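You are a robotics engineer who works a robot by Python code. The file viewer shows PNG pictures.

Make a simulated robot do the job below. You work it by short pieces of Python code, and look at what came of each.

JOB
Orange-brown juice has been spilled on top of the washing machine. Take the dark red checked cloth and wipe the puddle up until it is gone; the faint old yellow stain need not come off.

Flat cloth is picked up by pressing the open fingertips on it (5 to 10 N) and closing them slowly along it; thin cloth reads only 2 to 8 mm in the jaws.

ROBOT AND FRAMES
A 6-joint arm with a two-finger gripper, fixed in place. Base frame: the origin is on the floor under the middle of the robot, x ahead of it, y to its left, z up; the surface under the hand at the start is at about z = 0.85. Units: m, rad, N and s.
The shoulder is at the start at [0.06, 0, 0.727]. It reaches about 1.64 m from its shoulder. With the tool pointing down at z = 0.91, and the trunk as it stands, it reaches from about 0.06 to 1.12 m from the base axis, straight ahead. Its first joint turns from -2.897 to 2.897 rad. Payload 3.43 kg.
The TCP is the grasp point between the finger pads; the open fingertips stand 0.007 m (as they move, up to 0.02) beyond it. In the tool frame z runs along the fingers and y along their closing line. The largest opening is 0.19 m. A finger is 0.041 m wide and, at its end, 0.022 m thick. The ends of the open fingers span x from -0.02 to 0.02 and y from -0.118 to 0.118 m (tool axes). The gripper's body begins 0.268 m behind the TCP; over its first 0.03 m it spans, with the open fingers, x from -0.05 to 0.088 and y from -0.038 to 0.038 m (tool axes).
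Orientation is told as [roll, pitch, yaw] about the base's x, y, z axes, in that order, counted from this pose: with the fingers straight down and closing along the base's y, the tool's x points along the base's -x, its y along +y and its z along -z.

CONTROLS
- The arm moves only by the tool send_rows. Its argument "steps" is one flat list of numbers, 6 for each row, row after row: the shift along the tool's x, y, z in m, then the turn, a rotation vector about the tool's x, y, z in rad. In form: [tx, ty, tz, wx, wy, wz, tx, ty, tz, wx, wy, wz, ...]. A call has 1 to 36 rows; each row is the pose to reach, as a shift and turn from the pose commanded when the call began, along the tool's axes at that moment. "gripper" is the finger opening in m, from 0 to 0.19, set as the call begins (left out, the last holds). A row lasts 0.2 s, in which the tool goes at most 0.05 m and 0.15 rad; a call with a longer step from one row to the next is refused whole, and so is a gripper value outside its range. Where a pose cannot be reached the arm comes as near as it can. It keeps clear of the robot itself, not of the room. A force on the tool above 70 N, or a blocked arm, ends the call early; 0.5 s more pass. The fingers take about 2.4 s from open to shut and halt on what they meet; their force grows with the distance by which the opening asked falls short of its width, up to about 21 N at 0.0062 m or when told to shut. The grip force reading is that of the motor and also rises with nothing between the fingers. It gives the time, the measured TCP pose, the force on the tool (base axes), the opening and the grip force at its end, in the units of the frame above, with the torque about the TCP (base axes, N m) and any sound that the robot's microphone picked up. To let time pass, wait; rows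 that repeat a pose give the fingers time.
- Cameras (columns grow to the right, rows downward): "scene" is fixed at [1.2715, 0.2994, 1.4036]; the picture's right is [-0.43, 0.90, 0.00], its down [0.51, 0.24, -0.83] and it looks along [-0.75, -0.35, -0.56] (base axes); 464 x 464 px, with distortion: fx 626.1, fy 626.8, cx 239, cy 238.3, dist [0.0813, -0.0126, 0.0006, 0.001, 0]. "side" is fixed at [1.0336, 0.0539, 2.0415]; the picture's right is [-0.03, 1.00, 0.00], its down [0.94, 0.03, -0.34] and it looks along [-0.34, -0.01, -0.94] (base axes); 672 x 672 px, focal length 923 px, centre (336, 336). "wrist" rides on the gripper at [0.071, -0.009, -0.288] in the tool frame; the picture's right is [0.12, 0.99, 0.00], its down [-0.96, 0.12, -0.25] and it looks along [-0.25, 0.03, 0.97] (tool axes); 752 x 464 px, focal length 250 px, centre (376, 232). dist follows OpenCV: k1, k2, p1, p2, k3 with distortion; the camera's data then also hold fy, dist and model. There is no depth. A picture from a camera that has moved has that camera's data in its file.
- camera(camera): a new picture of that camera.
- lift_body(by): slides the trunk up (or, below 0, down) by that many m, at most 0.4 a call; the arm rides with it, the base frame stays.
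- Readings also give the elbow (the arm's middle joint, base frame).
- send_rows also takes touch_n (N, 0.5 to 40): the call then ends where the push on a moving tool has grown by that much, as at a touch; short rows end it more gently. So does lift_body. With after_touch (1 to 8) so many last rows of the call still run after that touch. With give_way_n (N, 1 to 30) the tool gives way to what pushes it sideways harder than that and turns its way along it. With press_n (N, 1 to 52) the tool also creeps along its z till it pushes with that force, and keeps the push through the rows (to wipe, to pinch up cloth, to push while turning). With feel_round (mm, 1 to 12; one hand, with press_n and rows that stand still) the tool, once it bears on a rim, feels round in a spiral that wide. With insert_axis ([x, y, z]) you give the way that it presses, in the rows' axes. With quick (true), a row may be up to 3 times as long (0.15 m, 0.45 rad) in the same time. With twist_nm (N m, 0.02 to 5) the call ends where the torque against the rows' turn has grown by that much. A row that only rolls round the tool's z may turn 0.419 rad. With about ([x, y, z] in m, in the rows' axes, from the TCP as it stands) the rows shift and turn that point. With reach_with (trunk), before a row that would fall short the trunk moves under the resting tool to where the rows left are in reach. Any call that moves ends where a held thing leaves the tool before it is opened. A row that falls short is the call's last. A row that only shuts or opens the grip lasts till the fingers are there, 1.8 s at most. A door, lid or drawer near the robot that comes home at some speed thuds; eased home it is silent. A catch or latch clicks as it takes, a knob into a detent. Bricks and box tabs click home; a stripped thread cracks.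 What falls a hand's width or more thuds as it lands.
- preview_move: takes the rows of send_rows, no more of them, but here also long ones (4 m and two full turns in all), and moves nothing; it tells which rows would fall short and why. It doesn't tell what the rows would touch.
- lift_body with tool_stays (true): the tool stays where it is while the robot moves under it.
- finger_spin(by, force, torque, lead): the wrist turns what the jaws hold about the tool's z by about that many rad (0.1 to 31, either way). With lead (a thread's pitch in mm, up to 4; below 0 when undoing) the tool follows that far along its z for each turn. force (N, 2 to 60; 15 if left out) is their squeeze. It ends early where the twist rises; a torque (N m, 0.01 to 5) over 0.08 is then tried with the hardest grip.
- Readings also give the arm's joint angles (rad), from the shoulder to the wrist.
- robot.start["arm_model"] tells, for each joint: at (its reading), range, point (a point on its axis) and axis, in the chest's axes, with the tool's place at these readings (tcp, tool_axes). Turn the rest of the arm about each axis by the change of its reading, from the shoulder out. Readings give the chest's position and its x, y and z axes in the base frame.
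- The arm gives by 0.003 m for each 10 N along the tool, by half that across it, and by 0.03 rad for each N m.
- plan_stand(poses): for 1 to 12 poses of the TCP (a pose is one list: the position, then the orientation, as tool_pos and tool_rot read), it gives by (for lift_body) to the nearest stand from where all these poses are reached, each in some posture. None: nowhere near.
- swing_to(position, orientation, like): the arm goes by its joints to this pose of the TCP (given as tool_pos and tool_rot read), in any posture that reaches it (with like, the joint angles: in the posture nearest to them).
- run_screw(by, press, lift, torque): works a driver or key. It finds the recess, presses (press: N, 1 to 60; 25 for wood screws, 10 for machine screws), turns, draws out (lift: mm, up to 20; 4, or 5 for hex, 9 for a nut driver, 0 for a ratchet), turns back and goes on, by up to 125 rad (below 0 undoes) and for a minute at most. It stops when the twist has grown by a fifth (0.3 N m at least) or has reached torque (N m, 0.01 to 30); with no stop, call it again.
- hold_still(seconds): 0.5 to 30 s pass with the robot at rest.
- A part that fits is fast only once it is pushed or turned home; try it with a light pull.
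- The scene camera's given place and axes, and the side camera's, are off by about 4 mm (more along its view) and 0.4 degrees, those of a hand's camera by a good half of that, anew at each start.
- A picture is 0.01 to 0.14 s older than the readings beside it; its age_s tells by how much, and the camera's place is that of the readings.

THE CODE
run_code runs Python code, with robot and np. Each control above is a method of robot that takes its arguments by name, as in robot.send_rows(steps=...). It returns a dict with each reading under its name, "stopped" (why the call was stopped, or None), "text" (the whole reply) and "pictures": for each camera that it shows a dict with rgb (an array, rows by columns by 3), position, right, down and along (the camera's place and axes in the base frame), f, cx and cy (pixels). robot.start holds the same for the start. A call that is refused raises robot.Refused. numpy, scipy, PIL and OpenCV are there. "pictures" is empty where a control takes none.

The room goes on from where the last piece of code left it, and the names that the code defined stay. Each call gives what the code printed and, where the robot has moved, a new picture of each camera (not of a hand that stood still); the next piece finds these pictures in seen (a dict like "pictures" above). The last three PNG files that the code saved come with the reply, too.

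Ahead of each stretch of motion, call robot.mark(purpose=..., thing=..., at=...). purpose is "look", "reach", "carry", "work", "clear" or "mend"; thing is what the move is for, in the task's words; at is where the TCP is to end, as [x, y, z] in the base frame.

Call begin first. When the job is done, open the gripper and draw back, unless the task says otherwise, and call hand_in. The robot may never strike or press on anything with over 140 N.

Request:
begin()

```text
The code runs in /workdir/runs/start0.
time: 0.0
tool_pos: [0.9593, 0.0529, 0.9782]
tool_rot: [0.0, 0.001, 0.0]
contact_force: [-0.1, -0.2, 0.5]
wrist_torque: [-0.01, 0.01, -0.02]
width: 0.1901
finger_force: 0.0
joint angles: [-0.059, 0.517, 0.0, 1.0, 0.0, 1.625, 0.059]
elbow: [0.4512, 0.0226, 1.3182]
trunk travel left (down, up): [-0.102, 0.138]
chest position: [-0.0001, -0.0001, 0.7262]
chest axes: [[1.0, 0.0, -0.0001], [0.0, 1.0, -0.0001], [0.0001, 0.0001, 1.0]]
at 0 s; pictures: scene, wrist, side
```

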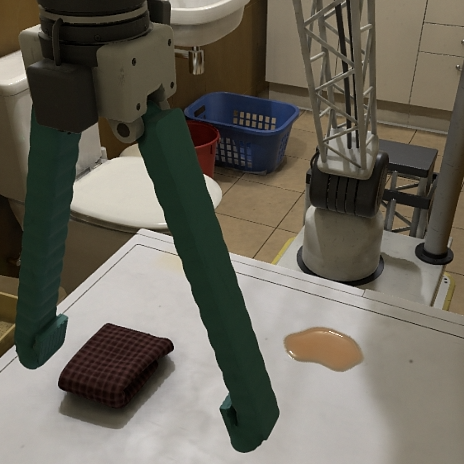

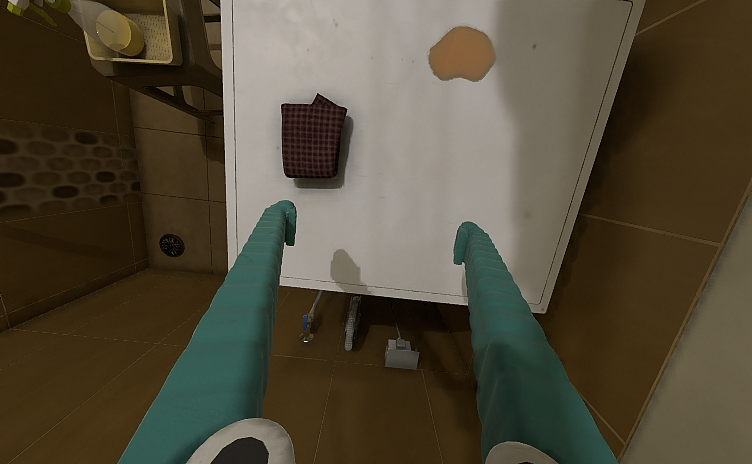

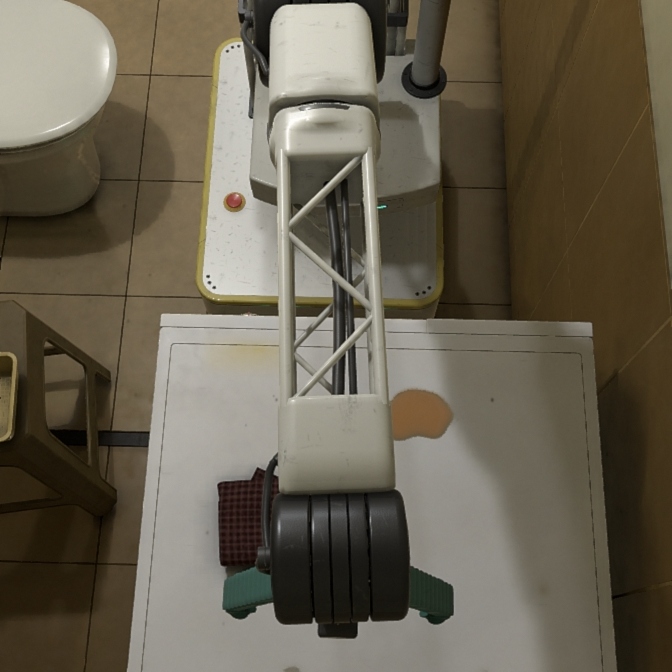

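```python
from PIL import Image
import cv2
P=robot.start['pictures']
for k,v in P.items():
    print(k,{a:(b if a!='rgb' else b.shape) for a,b in v.items()})
print({k:v for k,v in robot.start.items() if k not in('pictures',)})
def crop(p,box,s,name):
    im=Image.fromarray(p['rgb']).crop(box)
    im=im.resize((im.width*s,im.height*s),Image.BICUBIC); im.save(name)
crop(P['scene'],(40,300,200,440),6,'a.png')
crop(P['wrist'],(260,75,380,205),7,'b.png')
crop(P['side'],(200,450,320,590),6,'c.png')
```

```text
scene {'position': array([1.2715, 0.2994, 1.4036]), 'right': array([-0.4255,  0.9049,  0.    ]), 'down': array([ 0.5087,  0.2392, -0.827 ]), 'along': array([-0.7484, -0.3519, -0.5622]), 'f': 626.1, 'cx': 239.0, 'cy': 238.3, 'fy': 626.8, 'dist': array([ 0.0813, -0.0126,  0.0006,  0.001 ,  0.    ]), 'model': 'radial', 'age_s': 0.023, 'rgb': (464, 464, 3)}
wrist {'position': array([0.8871, 0.0448, 1.2667]), 'right': array([-1.170e-01,  9.931e-01,  7.000e-04]), 'down': array([0.9624, 0.1133, 0.2471]), 'along': array([ 0.2452,  0.0296, -0.969 ]), 'f': 250.1, 'cx': 376.0, 'cy': 232.0, 'age_s': 0.05, 'rgb': (464, 752, 3)}
side {'position': array([1.0336, 0.0539, 2.0415]), 'right': array([-0.0306,  0.9995,  0.    ]), 'down': array([ 0.9402,  0.0288, -0.3393]), 'along': array([-0.3391, -0.0104, -0.9407]), 'f': 923.2, 'cx': 336.0, 'cy': 336.0, 'age_s': 0.045, 'rgb': (672, 672, 3)}
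{'stopped': None, 'text': 'time: 0.0\ntool_pos: [0.9593, 0.0529, 0.9782]\ntool_rot: [0.0, 0.001, 0.0]\ncontact_force: [-0.1, -0.2, 0.5]\nwrist_torque: [-0.01, 0.01, -0.02]\nwidth: 0.1901\nfinger_force: 0.0\njoint angles: [-0.059, 0.517, 0.0, 1.0, 0.0, 1.625, 0.059]\nelbow: [0.4512, 0.0226, 1.3182]\ntrunk travel left (down, up): [-0.102, 0.138]\nchest position: [-0.0001, -0.0001, 0.7262]\nchest axes: [[1.0, 0.0, -0.0001], [0.0, 1.0, -0.0001], [0.0001, 0.0001, 1.0]]', 'time': 0.0, 'tool_pos': [0.9593, 0.0529, 0.9782], 'tool_rot': [0.0, 0.001, 0.0], 'contact_force': [-0.1, -0.2, 0.5], 'wrist_torque': [-0.01, 0.01, -0.02], 'width': 0.1901, 'finger_force': 0.0, 'joint angles': [-0.059, 0.517, 0.0, 1.0, 0.0, 1.625, 0.059], 'elbow': [0.4512, 0.0226, 1.3182], 'trunk travel left (down, up)': [-0.102, 0.138], 'chest position': [-0.0001, -0.0001, 0.7262], 'chest axes': [[1.0, 0.0, -0.0001], [0.0, 1.0, -0.0001], [0.0001, 0.0001, 1.0]], 'arm_model': {'at': [-0.06021, 0.51662, 0.0, 0.99972, 0.0, 1.62508, 0.06004], 'range': [[-2.86234, 2.86234], [-1.46608, 2.05949], [0.0, 0.0], [0.03491, 2.56563], [-2.86234, 2.86234], [-2.00713, 2.00713], [-3.00197, 3.00197]], 'point': [[0.0599, 0.0, -0.2143], [0.0599, -0.0001, 0.0001], [0.1646, 0.0062, 0.1847], [0.45, 0.0234, 0.5919], [0.6108, 0.0331, 0.6484], [0.9581, 0.054, 0.6674], [0.9581, 0.054, 0.5974]], 'axis': [[0.0001, 0.0001, -1.0], [-0.0601, 0.9982, 0.0001], [0.0, 0.0, 0.0], [-0.0601, 0.9982, 0.0001], [0.9967, 0.06, 0.0545], [-0.0601, 0.9982, 0.0], [0.0002, 0.0, -1.0]], 'slides': [False, False, False, False, False, False, False], 'tcp': [0.9582, 0.054, 0.2524], 'tool_axes': [[-1.0, 0.0, -0.0002], [0.0, 1.0, 0.0], [0.0002, 0.0, -1.0]]}}
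at 0 s; pictures: a.png, b.png, c.png
```

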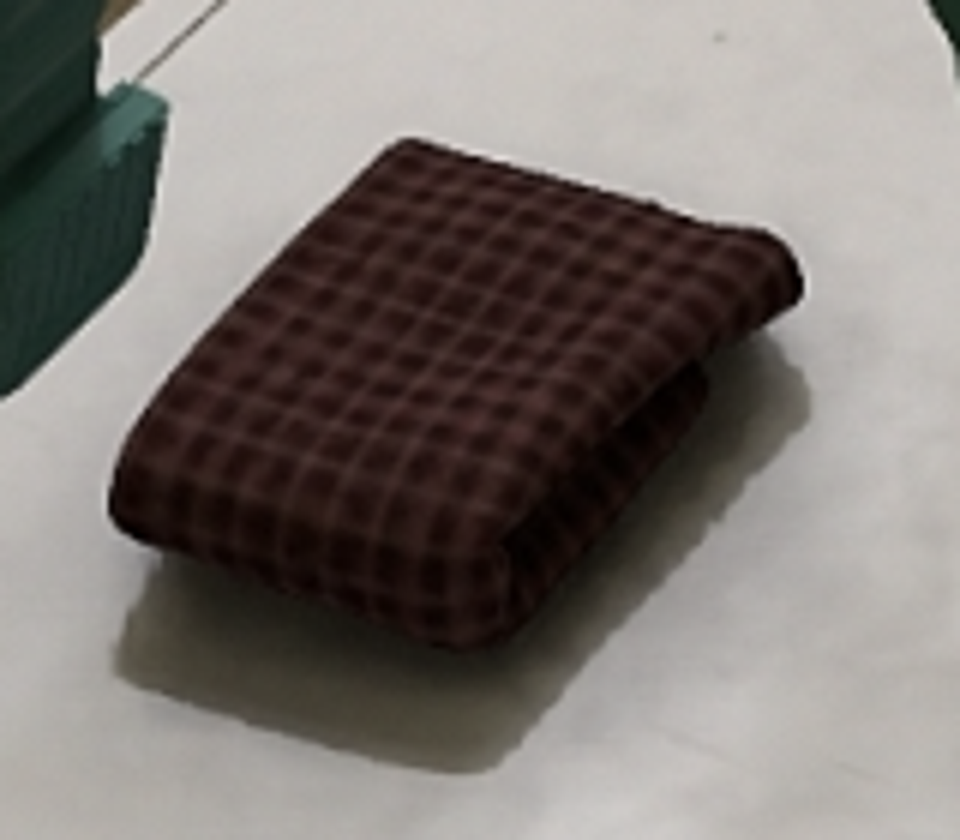

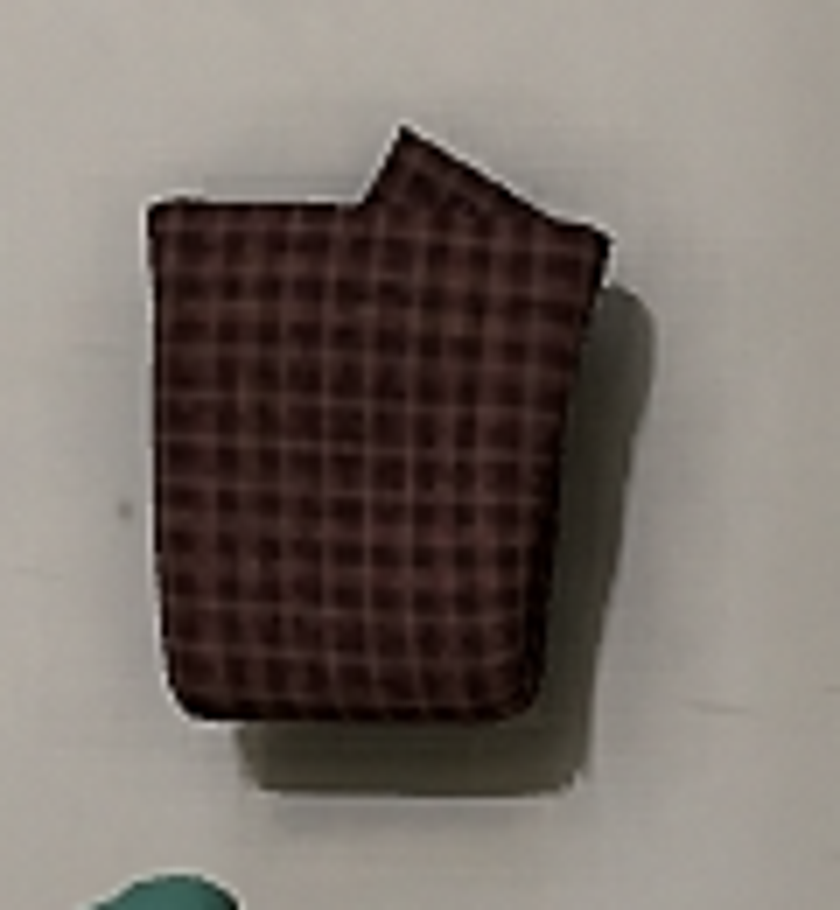

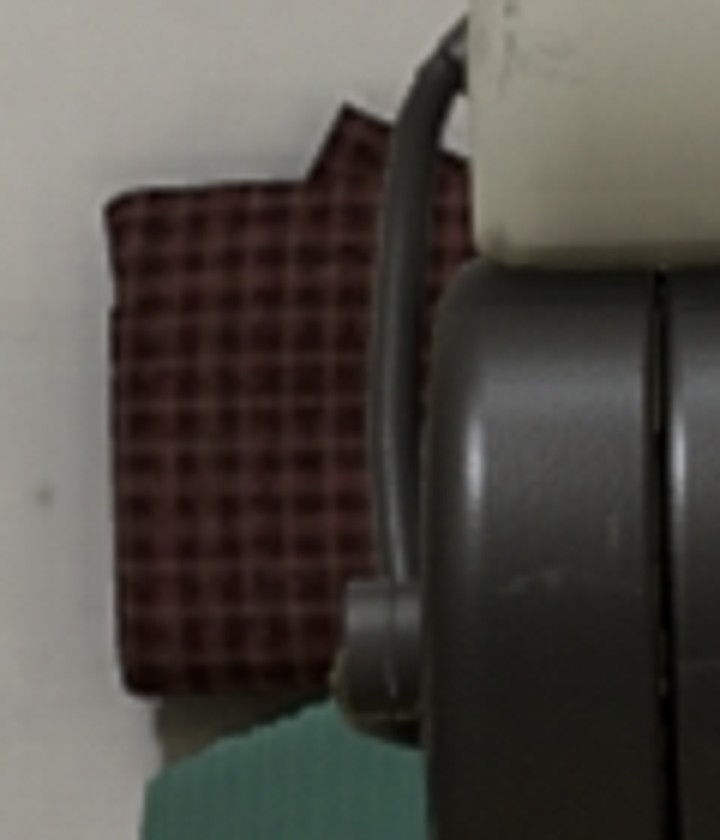

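```python
def ray(p,u,v):
    if 'dist' in p:
        K=np.array([[p['f'],0,p['cx']],[0,p['fy'],p['cy']],[0,0,1]])
        x,y=cv2.undistortPoints(np.array([[[u,v]]],float),K,np.array(p['dist']))[0,0]
    else: x,y=(u-p['cx'])/p['f'],(v-p['cy'])/p['f']
    d=p['right']*x+p['down']*y+p['along']
    return np.array(p['position']),d/np.linalg.norm(d)
def onz(p,u,v,z):
    o,d=ray(p,u,v); return o+d*(z-o[2])/d[2]
def tri(*obs):
    A=np.zeros((3,3));b=np.zeros(3);R=[]
    for p,u,v in obs:
        o,d=ray(p,u,v);M=np.eye(3)-np.outer(d,d);A+=M;b+=M@o;R.append((o,M))
    X=np.linalg.solve(A,b)
    return X.round(4),[round(float(np.linalg.norm(M@(X-o))),4) for o,M in R]
def proj(p,X):
    d=np.array(X)-p['position'];c=np.array([d@p['right'],d@p['down'],d@p['along']])
    if 'dist' in p:
        K=np.array([[p['f'],0,p['cx']],[0,p['fy'],p['cy']],[0,0,1]])
        return cv2.projectPoints(c[None],np.zeros(3),np.zeros(3),K,np.array(p['dist']))[0][0,0]
    return np.array([p['cx']+p['f']*c[0]/c[2],p['cy']+p['f']*c[1]/c[2]])
S,W,D=P['scene'],P['wrist'],P['side']
s=lambda x,y:(S,40+x/6,300+y/6); w=lambda x,y:(W,260+x/7,75+y/7); d=lambda x,y:(D,200+x/6,450+y/6)
print('far-left corner',tri(s(405,140),w(152,205),d(108,205)))
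print('far-right',tri(s(790,250),w(607,238)))
print('near-left',tri(s(112,505),w(180,710),d(128,690)))
print('near-right',tri(s(490,590),w(530,705)))
print('tip',tri(w(405,127),d(347,103)))
print('speck',tri(w(125,511),d(44,495)))
print('speck2',tri((S,411,361),(W,534,46),(D,492,399.5)))
print('corner',tri((S,141,229),(D,161,314)))
crop(S,(270,310,380,390),8,'a.png');crop(W,(415,15,510,95),8,'b.png');crop(D,(380,375,470,455),8,'c.png')
for k,p in P.items():
    r=p['rgb'].astype(int)
    box={'scene':(270,310,380,390),'wrist':(415,15,510,95),'side':(385,375,470,455)}[k]
    m=np.zeros(r.shape[:2],np.uint8);m[box[1]:box[3],box[0]:box[2]]=1
    m=((r[...,0]-r[...,2]>35)&(m>0)).astype(np.uint8)
    c=max(cv2.findContours(m,cv2.RETR_EXTERNAL,cv2.CHAIN_APPROX_NONE)[0],key=len)[:,0]
    X=np.array([onz(p,u,v,0.85) for u,v in c]);print(k,X.min(0),X.max(0),X.mean(0))
for uv in [(161,314),(592,323),(128,671),(614,671)]: print(onz(D,*uv,0.85))
for uv in [(545,313),(229,283)]: print(onz(W,*uv,0.85))
```

```text
far-left corner (array([ 0.8157, -0.0983,  0.8802]), [0.0039, 0.001, 0.0046])
far-right (array([ 0.812 , -0.0048,  0.8854]), [0.0002, 0.0002])
near-left (array([ 0.9158, -0.09  ,  0.8767]), [0.0015, 0.0006, 0.002])
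near-right (array([ 0.9047, -0.0135,  0.8794]), [0.0007, 0.0007])
tip (array([ 0.7875, -0.0561,  0.8444]), [0.0004, 0.0004])
speck (array([ 0.874 , -0.1162,  0.8413]), [0.0001, 0.0001])
speck2 (array([0.6888, 0.2526, 0.8514]), [0.0022, 0.0021, 0.0007])
corner (array([ 0.5785, -0.2014,  0.8502]), [0.0011, 0.0011])
scene [0.67187701 0.10163442 0.85      ] [0.74199795 0.19932697 0.85      ] [0.70891061 0.15058833 0.85      ]
wrist [0.67735149 0.10117138 0.85      ] [0.74683073 0.1985955  0.85      ] [0.71372182 0.15029896 0.85      ]
side [0.67649494 0.11580396 0.85      ] [0.74474202 0.19717459 0.85      ] [0.71241089 0.15236657 0.85      ]
[ 0.57915488 -0.20232039  0.85      ]
[0.57424281 0.39298654 0.85      ]
[ 1.04363878 -0.19826112  0.85      ]
[1.02559667 0.39105548 0.85      ]
[1.11120032 0.39061779 0.85      ]
[ 1.11844183 -0.19596643  0.85      ]
at 0 s; pictures: a.png, b.png, c.png
```

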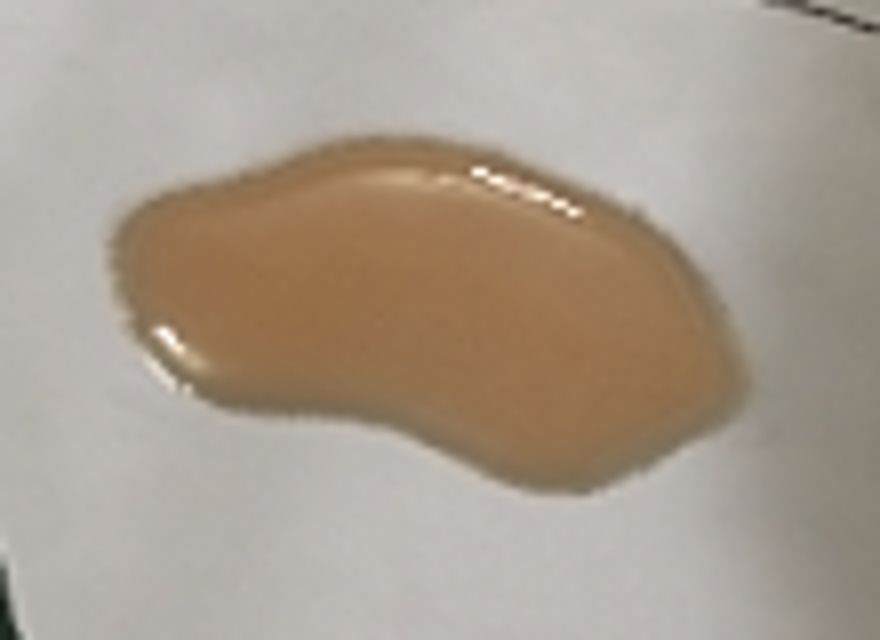

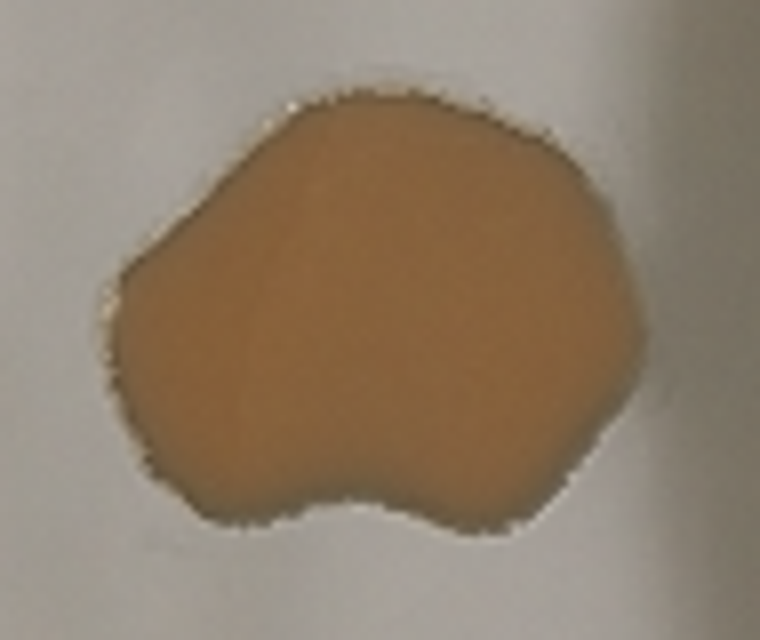

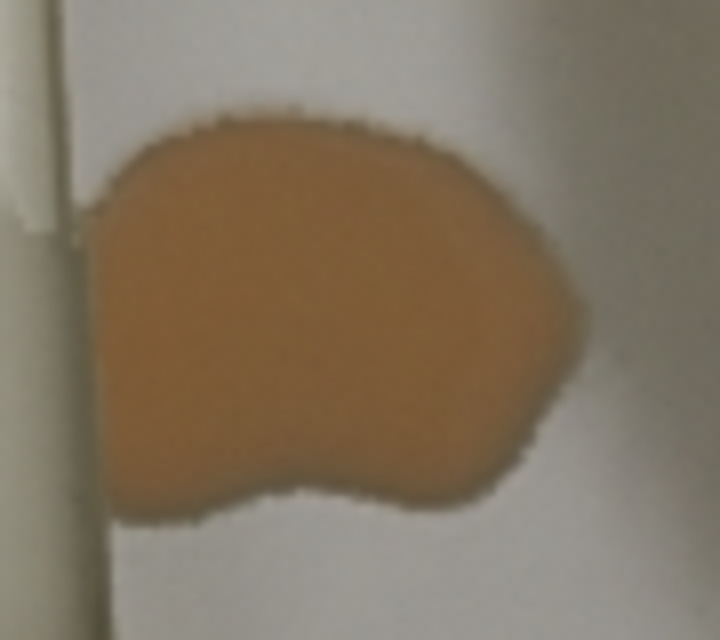

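```python
from scipy.spatial.transform import Rotation as Rot
for xy in [(152,205),(155,450),(172,690),(350,720),(535,700),(552,520),(572,380),(607,238),(360,205)]:
    print(xy,onz(*w(*xy),0.878).round(4))
for xy in [(108,205),(112,450),(122,685),(310,185),(320,697)]:
    print('side',xy,onz(*d(*xy),0.878).round(4))
R0=np.diag([-1.,1,-1])
cmd={'p':np.array(robot.start['tool_pos']),'R':Rot.from_euler('xyz',robot.start['tool_rot']).as_matrix()@R0}
def rows_for(pts,Rs=None):
    out=[]
    for i,p in enumerate(pts):
        t=cmd['R'].T@(np.array(p)-cmd['p'])
        wv=np.zeros(3) if Rs is None else Rot.from_matrix(cmd['R'].T@Rs[i]).as_rotvec()
        out+=list(map(float,t))+list(map(float,wv))
    return out
print(robot.preview_move(steps=rows_for([[0.862,-0.052,0.93],[0.862,-0.052,0.875],[0.862,-0.052,0.92],[0.71,0.05,0.875],[0.66,0.25,0.875]]))['text'])
```

```text
(152, 205) [ 0.8154 -0.0981  0.878 ]
(155, 450) [ 0.8623 -0.0963  0.878 ]
(172, 690) [ 0.911  -0.0914  0.878 ]
(350, 720) [ 0.9128 -0.0529  0.878 ]
(535, 700) [ 0.9039 -0.0133  0.878 ]
(552, 520) [ 0.8665 -0.0127  0.878 ]
(572, 380) [ 0.8384 -0.0108  0.878 ]
(607, 238) [ 0.8107 -0.006   0.878 ]
(360, 205) [ 0.8104 -0.0562  0.878 ]
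side (108, 205) [ 0.8181 -0.1022  0.878 ]
side (112, 450) [ 0.8692 -0.0976  0.878 ]
side (122, 685) [ 0.9167 -0.092   0.878 ]
side (310, 185) [ 0.8126 -0.0599  0.878 ]
side (320, 697) [ 0.9179 -0.0513  0.878 ]
every row is in reach
at 0 s; pictures: scene, wrist, side
```

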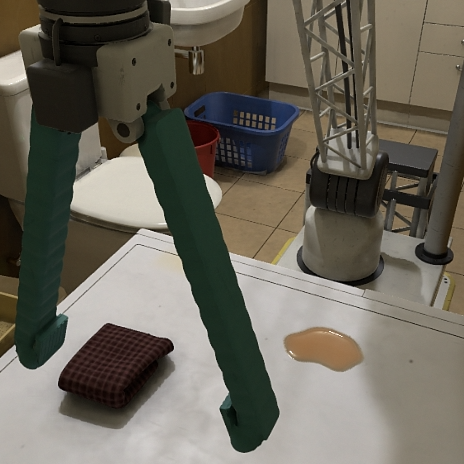

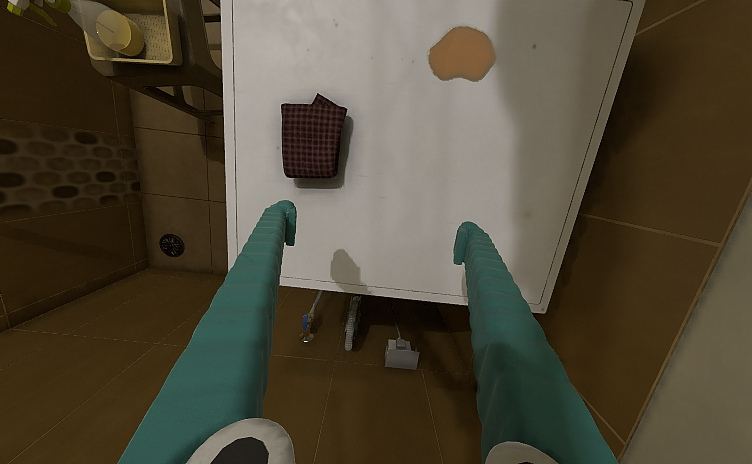

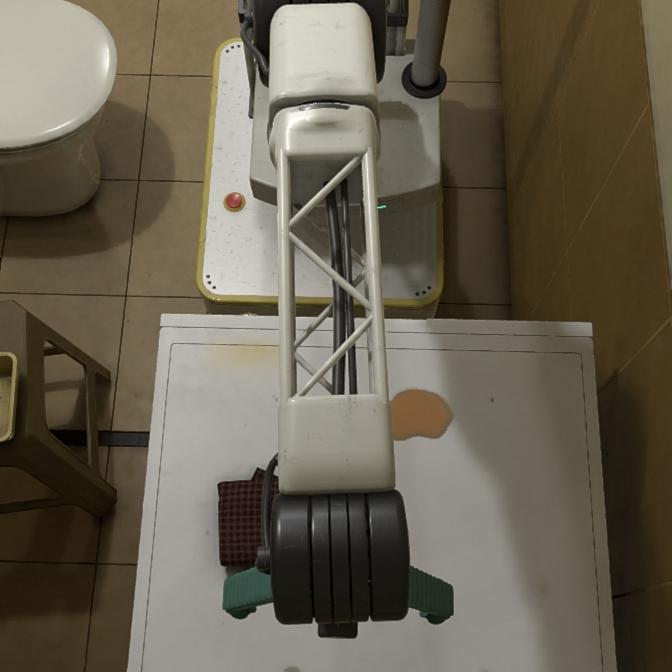

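```python
def show(r):
    print({k:r.get(k) for k in('time','stopped','tool_pos','tool_rot','contact_force','wrist_torque','width','finger_force')})
def go(pts,Rs=None,**kw):
    r=robot.send_rows(steps=rows_for(pts,Rs),**kw)
    if r['stopped'] or 'press_n' in kw or 'touch_n' in kw:
        cmd['p']=np.array(r['tool_pos'])
    else: cmd['p']=np.array(pts[-1],float)
    if Rs is not None: cmd['R']=Rs[-1]
    print(r['text'])
    return r
def ease(n): 
    t=np.arange(1,n+1)/n; return t*t*(3-2*t)
def bez(ctrl,n):
    out=[]
    for t in ease(n):
        c=np.array(ctrl,float)
        while len(c)>1: c=c[:-1]*(1-t)+c[1:]*t
        out.append(c[0])
    return out
robot.mark(purpose='reach',thing='dark red checked cloth',at=[0.863,-0.054,0.877])
pts=bez([cmd['p'],[0.875,-0.042,0.975],[0.863,-0.054,0.92]],9)
r=go(pts,[R0]*9,gripper=0.125)
```

```text
time: 2.4
tool_pos: [0.8618, -0.0533, 0.9203]
tool_rot: [0.002, 0.001, 0.0]
contact_force: [0.2, -0.4, 0.3]
wrist_torque: [0.01, 0.0, -0.04]
width: 0.1248
finger_force: 0.0
joint angles: [0.068, 0.354, 0.0, 1.384, 0.002, 1.403, -0.068]
elbow: [0.3474, -0.0208, 1.3728]
joints allow a turn about the tool's z of: [2.967, -2.793]
trunk travel left (down, up): [-0.102, 0.138]
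chest position: [-0.0001, -0.0002, 0.7262]
chest axes: [[1.0, 0.0, -0.0001], [0.0, 1.0, 0.0], [0.0001, 0.0, 1.0]]
at 2 s; pictures: scene, wrist, side
```

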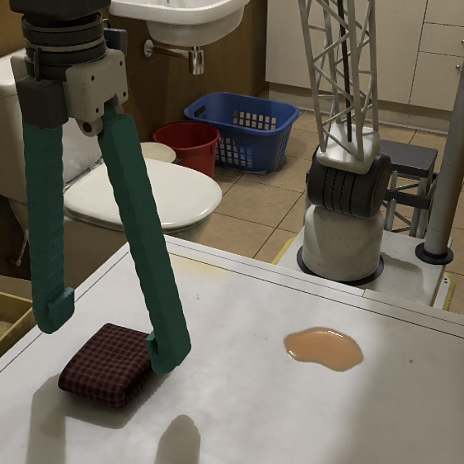

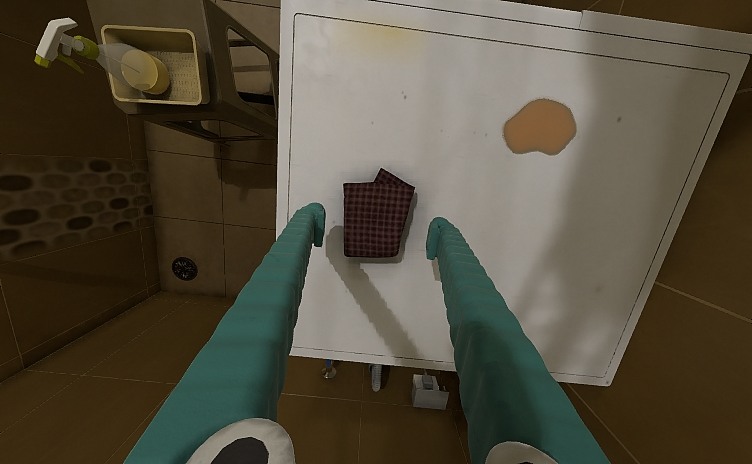

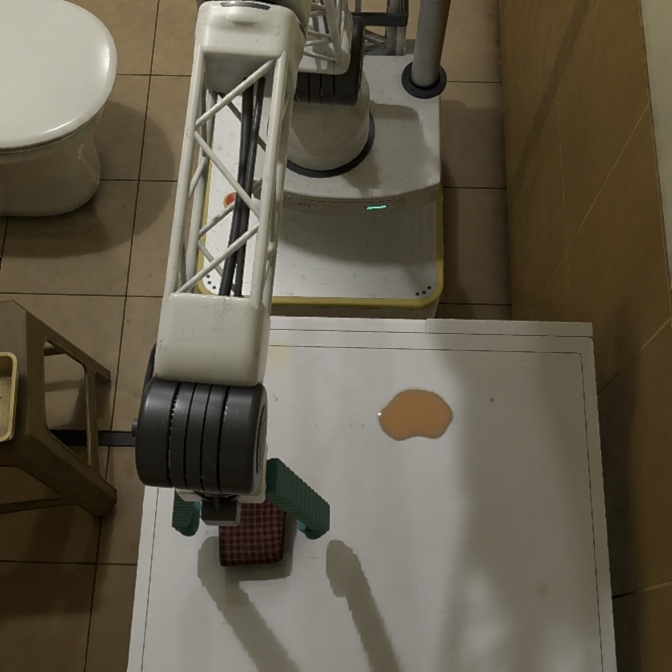

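```python
P1=dict(seen);W1=P1['wrist']
crop(W1,(310,150,450,280),7,'a.png');crop(P1['scene'],(20,270,220,440),5,'b.png')
print('speck2',tri((W1,619.5,120),(W,534,46)),tri((W1,619.5,120),(W,534,46),(S,411,361),(D,492,399.5)))
print('fl',tri((W1,343.5,183.5),w(152,205)))
print('fr',tri((W1,415,188),w(607,238)))
print('tip',tri((W1,380.5,168),w(405,127)))
for uv in [(343.5,183.5),(344,220),(345,255),(397,256),(405,222),(415,188)]: print(onz(W1,*uv,0.878))
```

```text
speck2 (array([0.6896, 0.2527, 0.8484]), [0.0001, 0.0001]) (array([0.6888, 0.2525, 0.8504]), [0.0017, 0.0015, 0.0028, 0.0007])
fl (array([ 0.8146, -0.1018,  0.87  ]), [0.001, 0.001])
fr (array([ 0.8094, -0.0072,  0.8702]), [0.0004, 0.0004])
tip (array([ 0.789 , -0.0554,  0.8496]), [0.0008, 0.0008])
[ 0.81472374 -0.10162522  0.878     ]
[ 0.8627024  -0.09668827  0.878     ]
[ 0.91208382 -0.09087857  0.878     ]
[ 0.90486782 -0.01875628  0.878     ]
[ 0.85557073 -0.01491234  0.878     ]
[ 0.8092485  -0.00873905  0.878     ]
at 2 s; pictures: a.png, b.png
```

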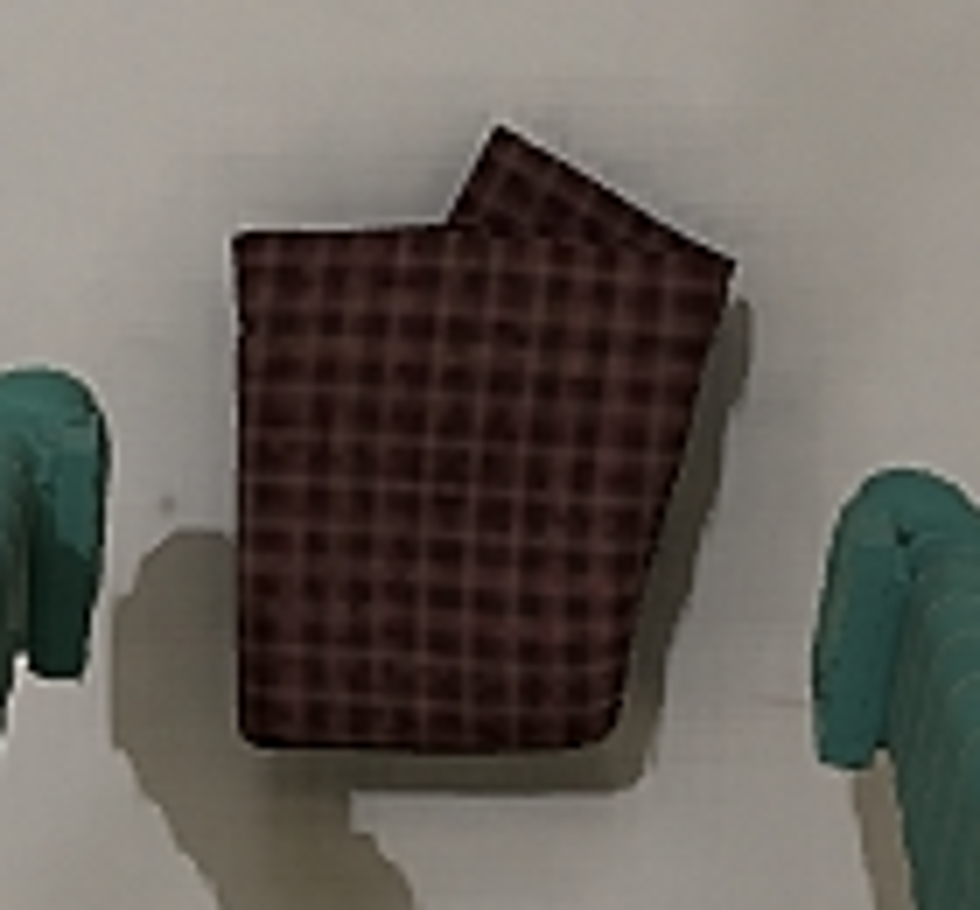

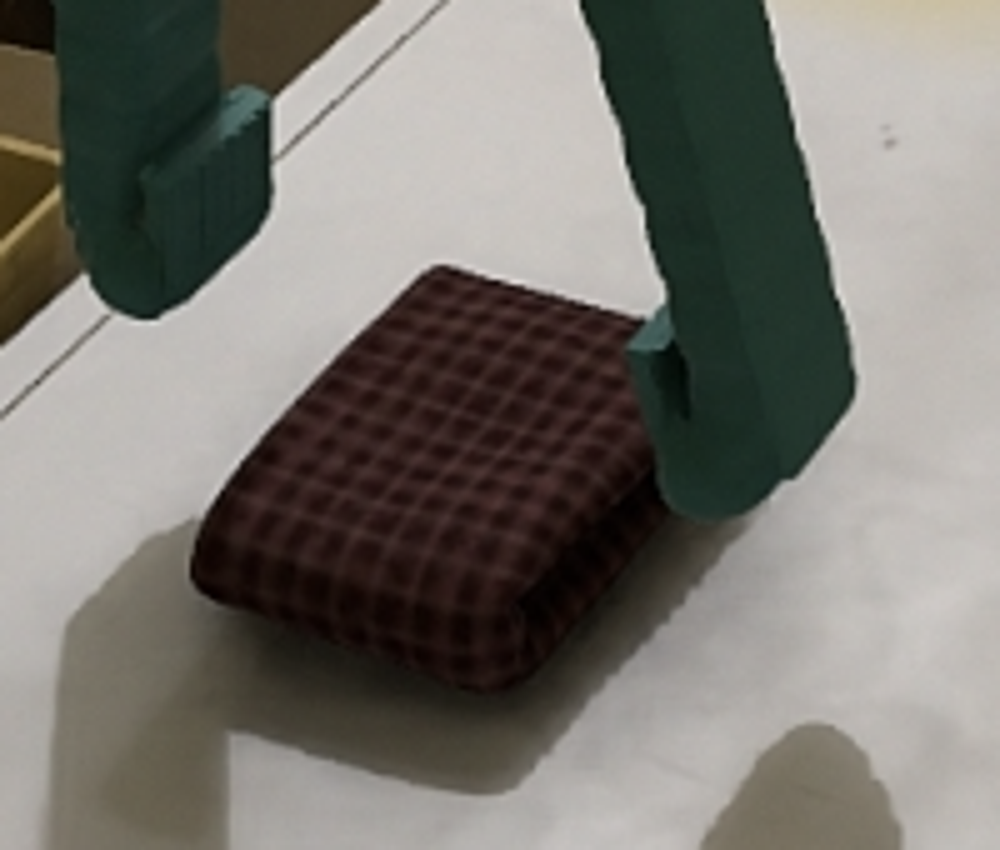

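```python
r=go(bez([cmd['p'],[0.863,-0.055,0.875]],5))
r=go([cmd['p']]*2,gripper=0.0)
sc=robot.camera(camera='scene')['pictures']['scene'];wr=robot.camera(camera='wrist')['pictures']['wrist']
crop(sc,(20,270,220,440),5,'a.png');crop(wr,(300,150,460,300),6,'b.png')
```

```text
time: 3.7
tool_pos: [0.8624, -0.0551, 0.8732]
tool_rot: [0.002, 0.001, 0.0]
contact_force: [0.0, 0.7, 0.0]
wrist_torque: [-0.04, 0.03, -0.02]
width: 0.1248
finger_force: 0.2
joint angles: [0.068, 0.365, 0.0, 1.459, 0.002, 1.319, -0.07]
elbow: [0.3537, -0.0215, 1.3685]
joints allow a turn about the tool's z of: [2.967, -2.793]
trunk travel left (down, up): [-0.102, 0.138]
chest position: [-0.0001, -0.0002, 0.7262]
chest axes: [[1.0, 0.0, -0.0001], [0.0, 1.0, -0.0001], [0.0001, 0.0001, 1.0]]
time: 6.5
tool_pos: [0.8623, -0.0553, 0.8737]
tool_rot: [0.003, 0.002, 0.001]
contact_force: [-0.3, 0.3, 1.7]
mean force: [0.0, 0.15, 0.28]
wrist_torque: [0.0, 0.01, 0.01]
width: 0.0204
finger_force: 20.0
joint angles: [0.068, 0.365, 0.0, 1.457, 0.003, 1.321, -0.072]
elbow: [0.3537, -0.0215, 1.3685]
joints allow a turn about the tool's z of: [2.967, -2.793]
trunk travel left (down, up): [-0.102, 0.138]
chest position: [-0.0001, -0.0002, 0.7262]
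chest axes: [[1.0, 0.0, -0.0001], [0.0, 1.0, 0.0], [0.0001, 0.0, 1.0]]
at 7 s; pictures: scene, wrist, side, a.png, b.png
```

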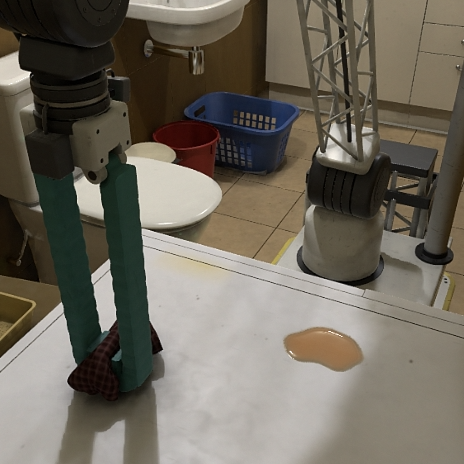

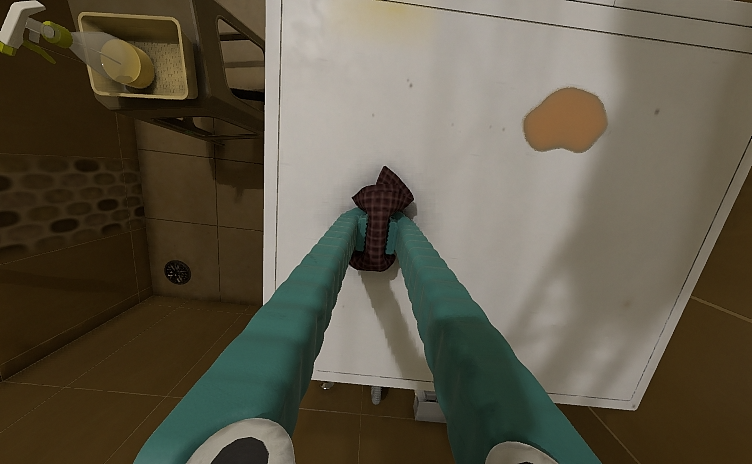

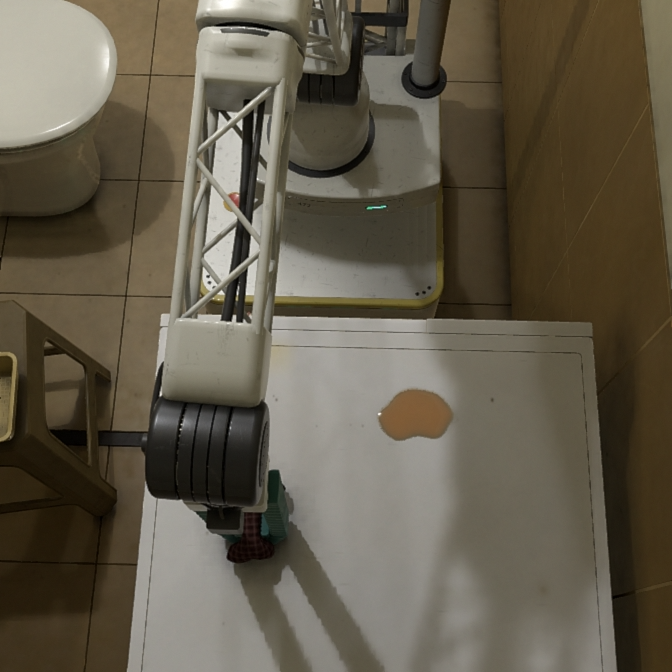

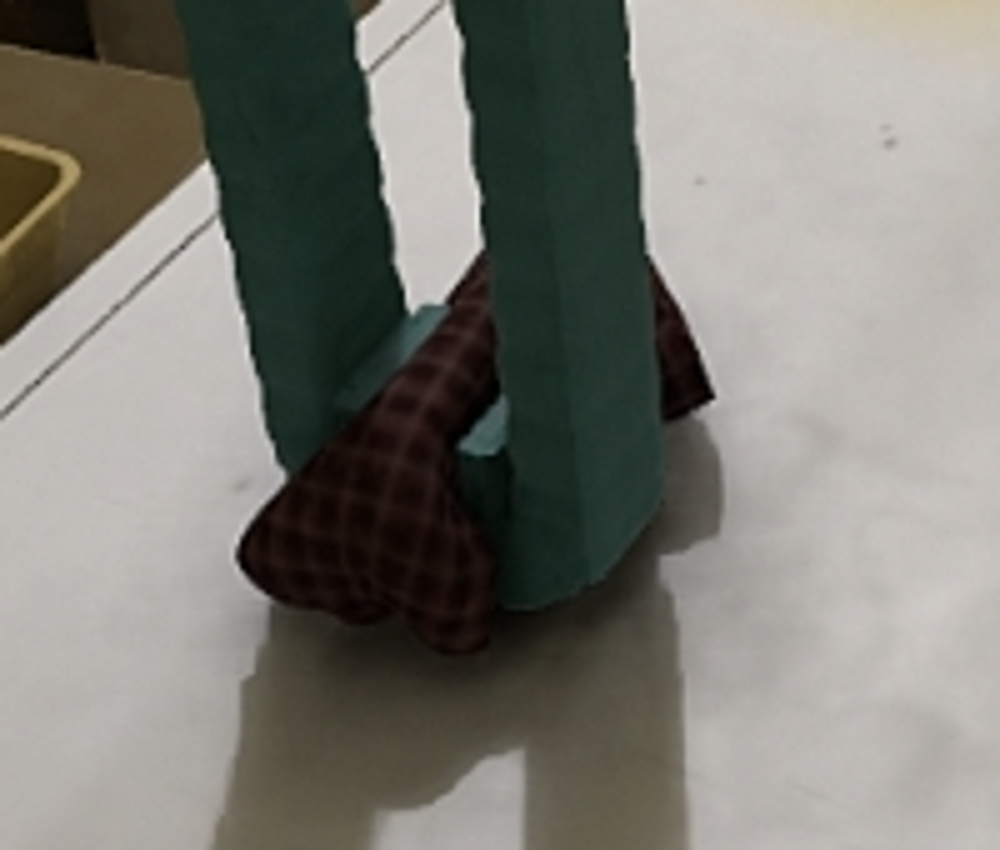

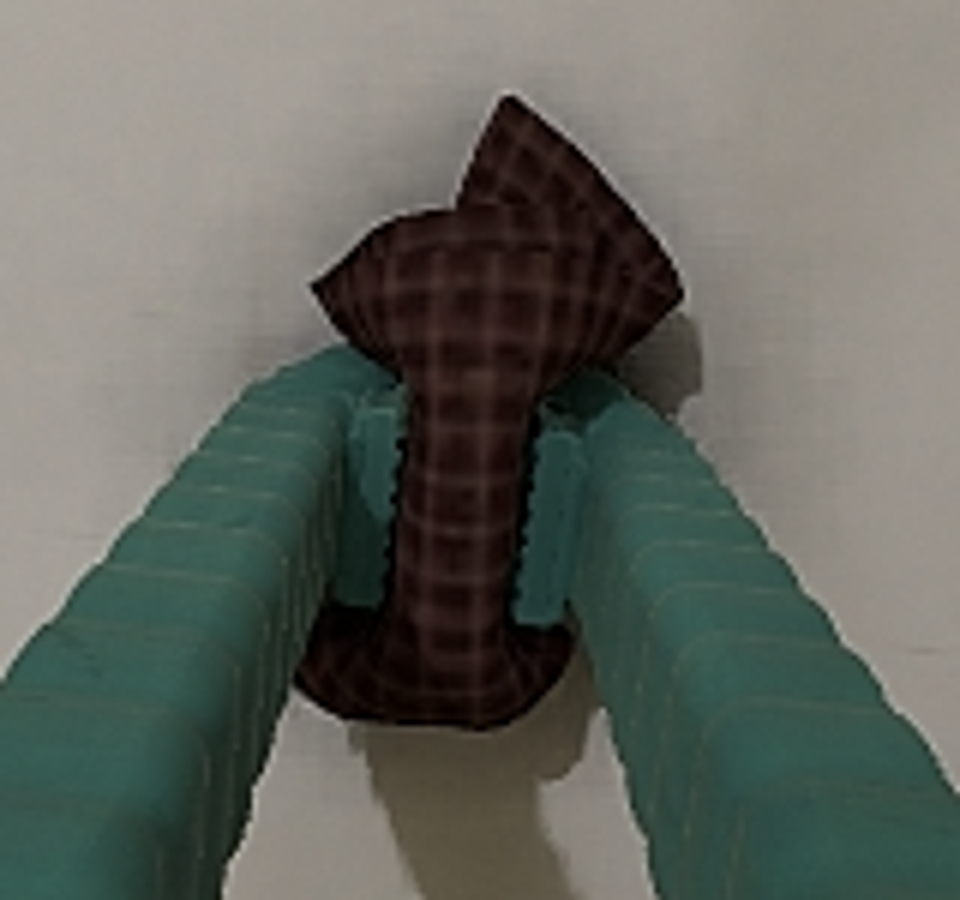

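```python
robot.mark(purpose='carry',thing='dark red checked cloth',at=[0.712,0.06,0.895])
pts=bez([cmd['p'],[0.863,-0.055,0.95],[0.73,0.045,0.94],[0.712,0.06,0.895]],12)
r=go(pts)
def look(half=70,s=6):
    out={}
    for k,n in(('scene','a.png'),('wrist','b.png')):
        q=robot.camera(camera=k);p=q['pictures'][k];out[k]=p
        u,v=proj(p,cmd['p']).astype(int)
        crop(p,(u-half,v-half,u+half,v+half),s,n)
    return out
L=look()
```

```text
time: 9.2
tool_pos: [0.7105, 0.0607, 0.8952]
tool_rot: [0.002, 0.002, 0.001]
contact_force: [0.4, 0.7, 0.3]
wrist_torque: [-0.01, 0.0, 0.02]
width: 0.02
finger_force: 19.8
joint angles: [-0.093, 0.148, 0.0, 1.73, 0.002, 1.265, 0.091]
elbow: [0.2116, 0.0121, 1.4196]
joints allow a turn about the tool's z of: [2.793, -2.967]
trunk travel left (down, up): [-0.102, 0.138]
chest position: [-0.0002, -0.0001, 0.7262]
chest axes: [[1.0, 0.0, -0.0001], [0.0, 1.0, -0.0001], [0.0001, 0.0001, 1.0]]
at 9 s; pictures: scene, wrist, side, a.png, b.png
```

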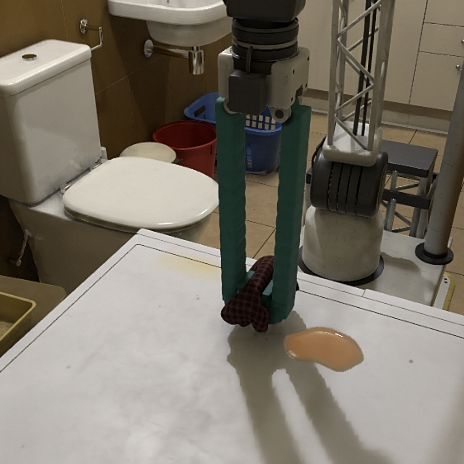

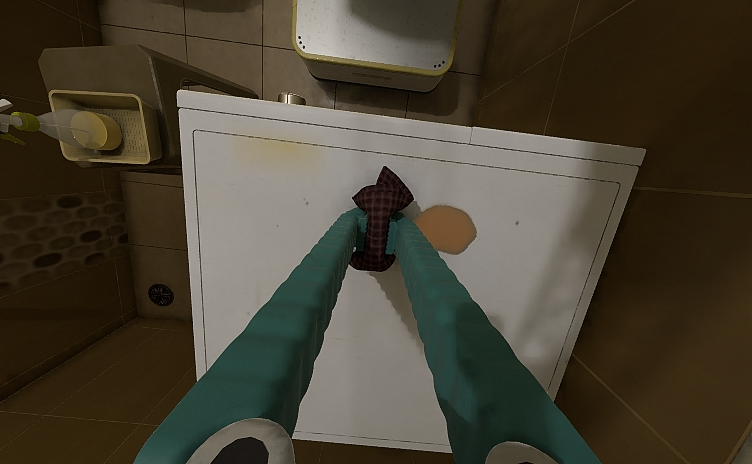

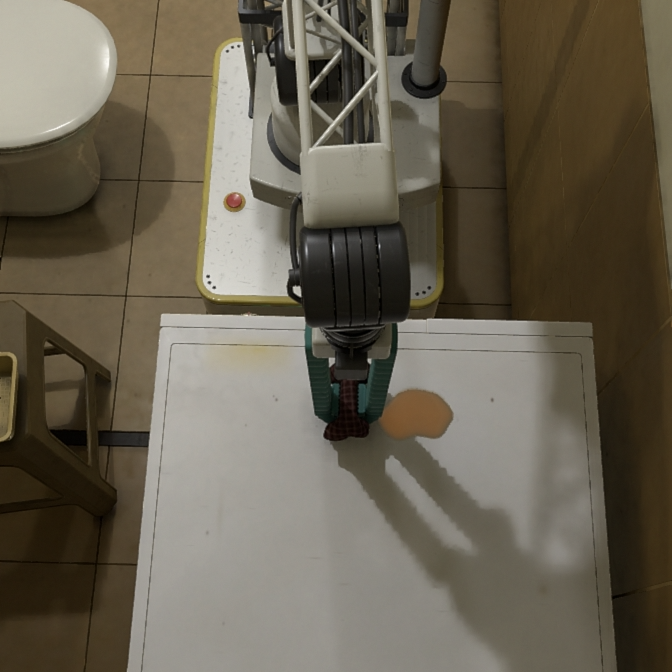

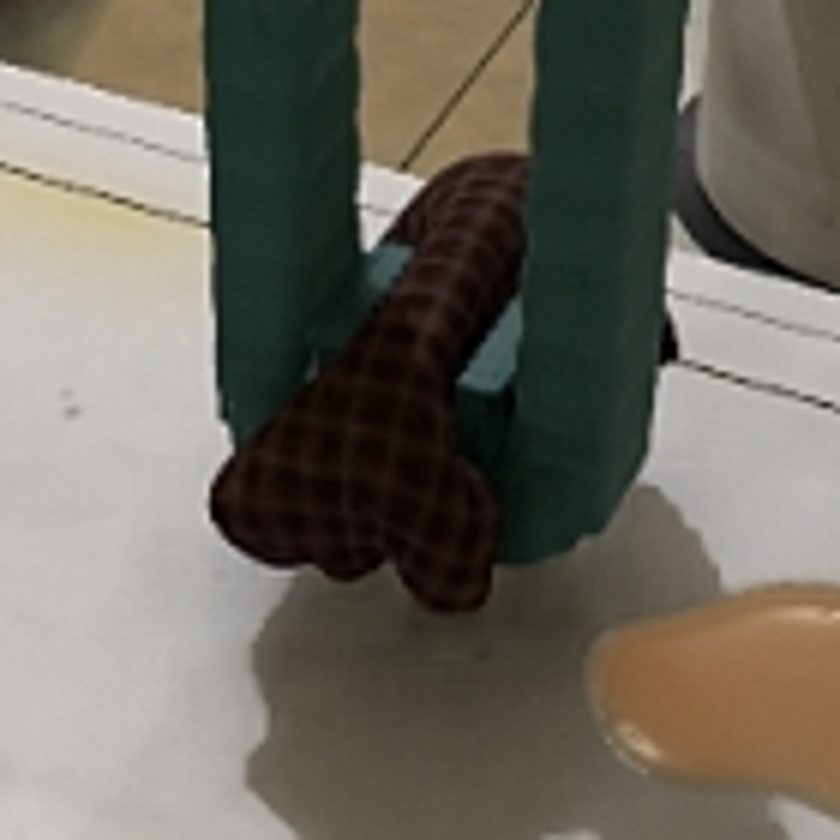

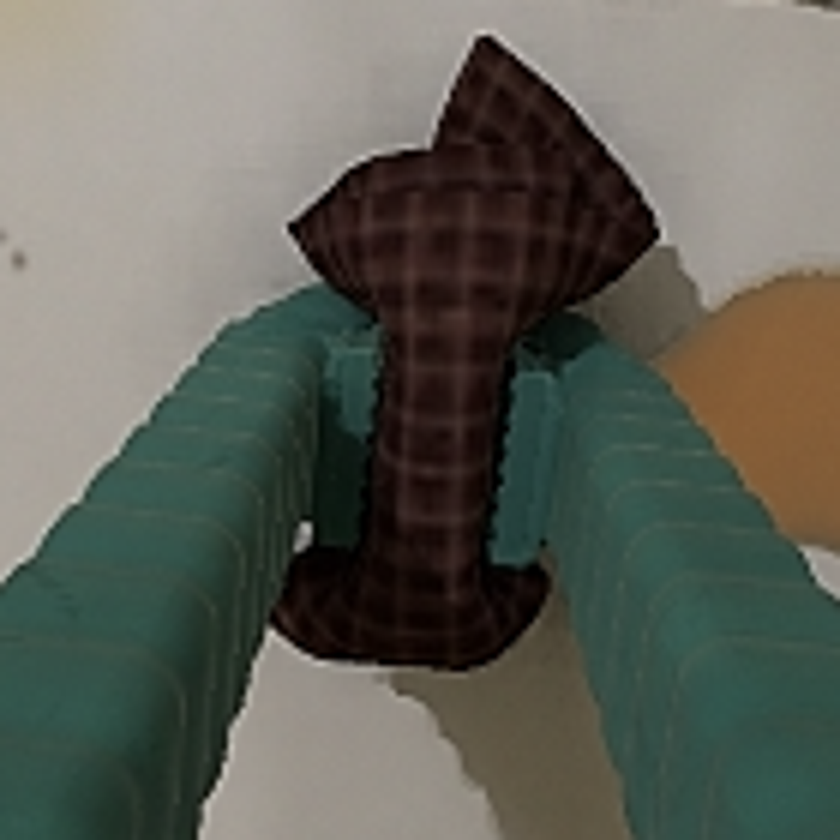

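```python
robot.mark(purpose='work',thing='juice puddle',at=[0.712,0.235,0.872])
zs=[0.890,0.885,0.880,0.877,0.875,0.8735,0.872,0.871,0.870,0.869,0.868,0.867]
r=go([[0.712,0.06,z] for z in zs],touch_n=3.0)
L=look()
```

```text
time: 11.4
tool_pos: [0.7117, 0.0613, 0.8736]
tool_rot: [0.003, 0.002, 0.001]
contact_force: [-0.1, 0.1, 2.5]
wrist_torque: [0.02, 0.04, 0.02]
width: 0.02
finger_force: 19.7
joint angles: [-0.091, 0.155, 0.0, 1.761, 0.003, 1.225, 0.089]
elbow: [0.2166, 0.0154, 1.4182]
joints allow a turn about the tool's z of: [2.793, -2.967]
trunk travel left (down, up): [-0.102, 0.138]
chest position: [-0.0002, -0.0002, 0.7262]
chest axes: [[1.0, 0.0, 0.0], [0.0, 1.0, -0.0001], [0.0, 0.0001, 1.0]]
stopped in row 8: the force on the tool changed by as much as was asked; the commanded pose now lies on the row's line, as far along as the tool got
at 11 s; pictures: scene, wrist, side, a.png, b.png
```

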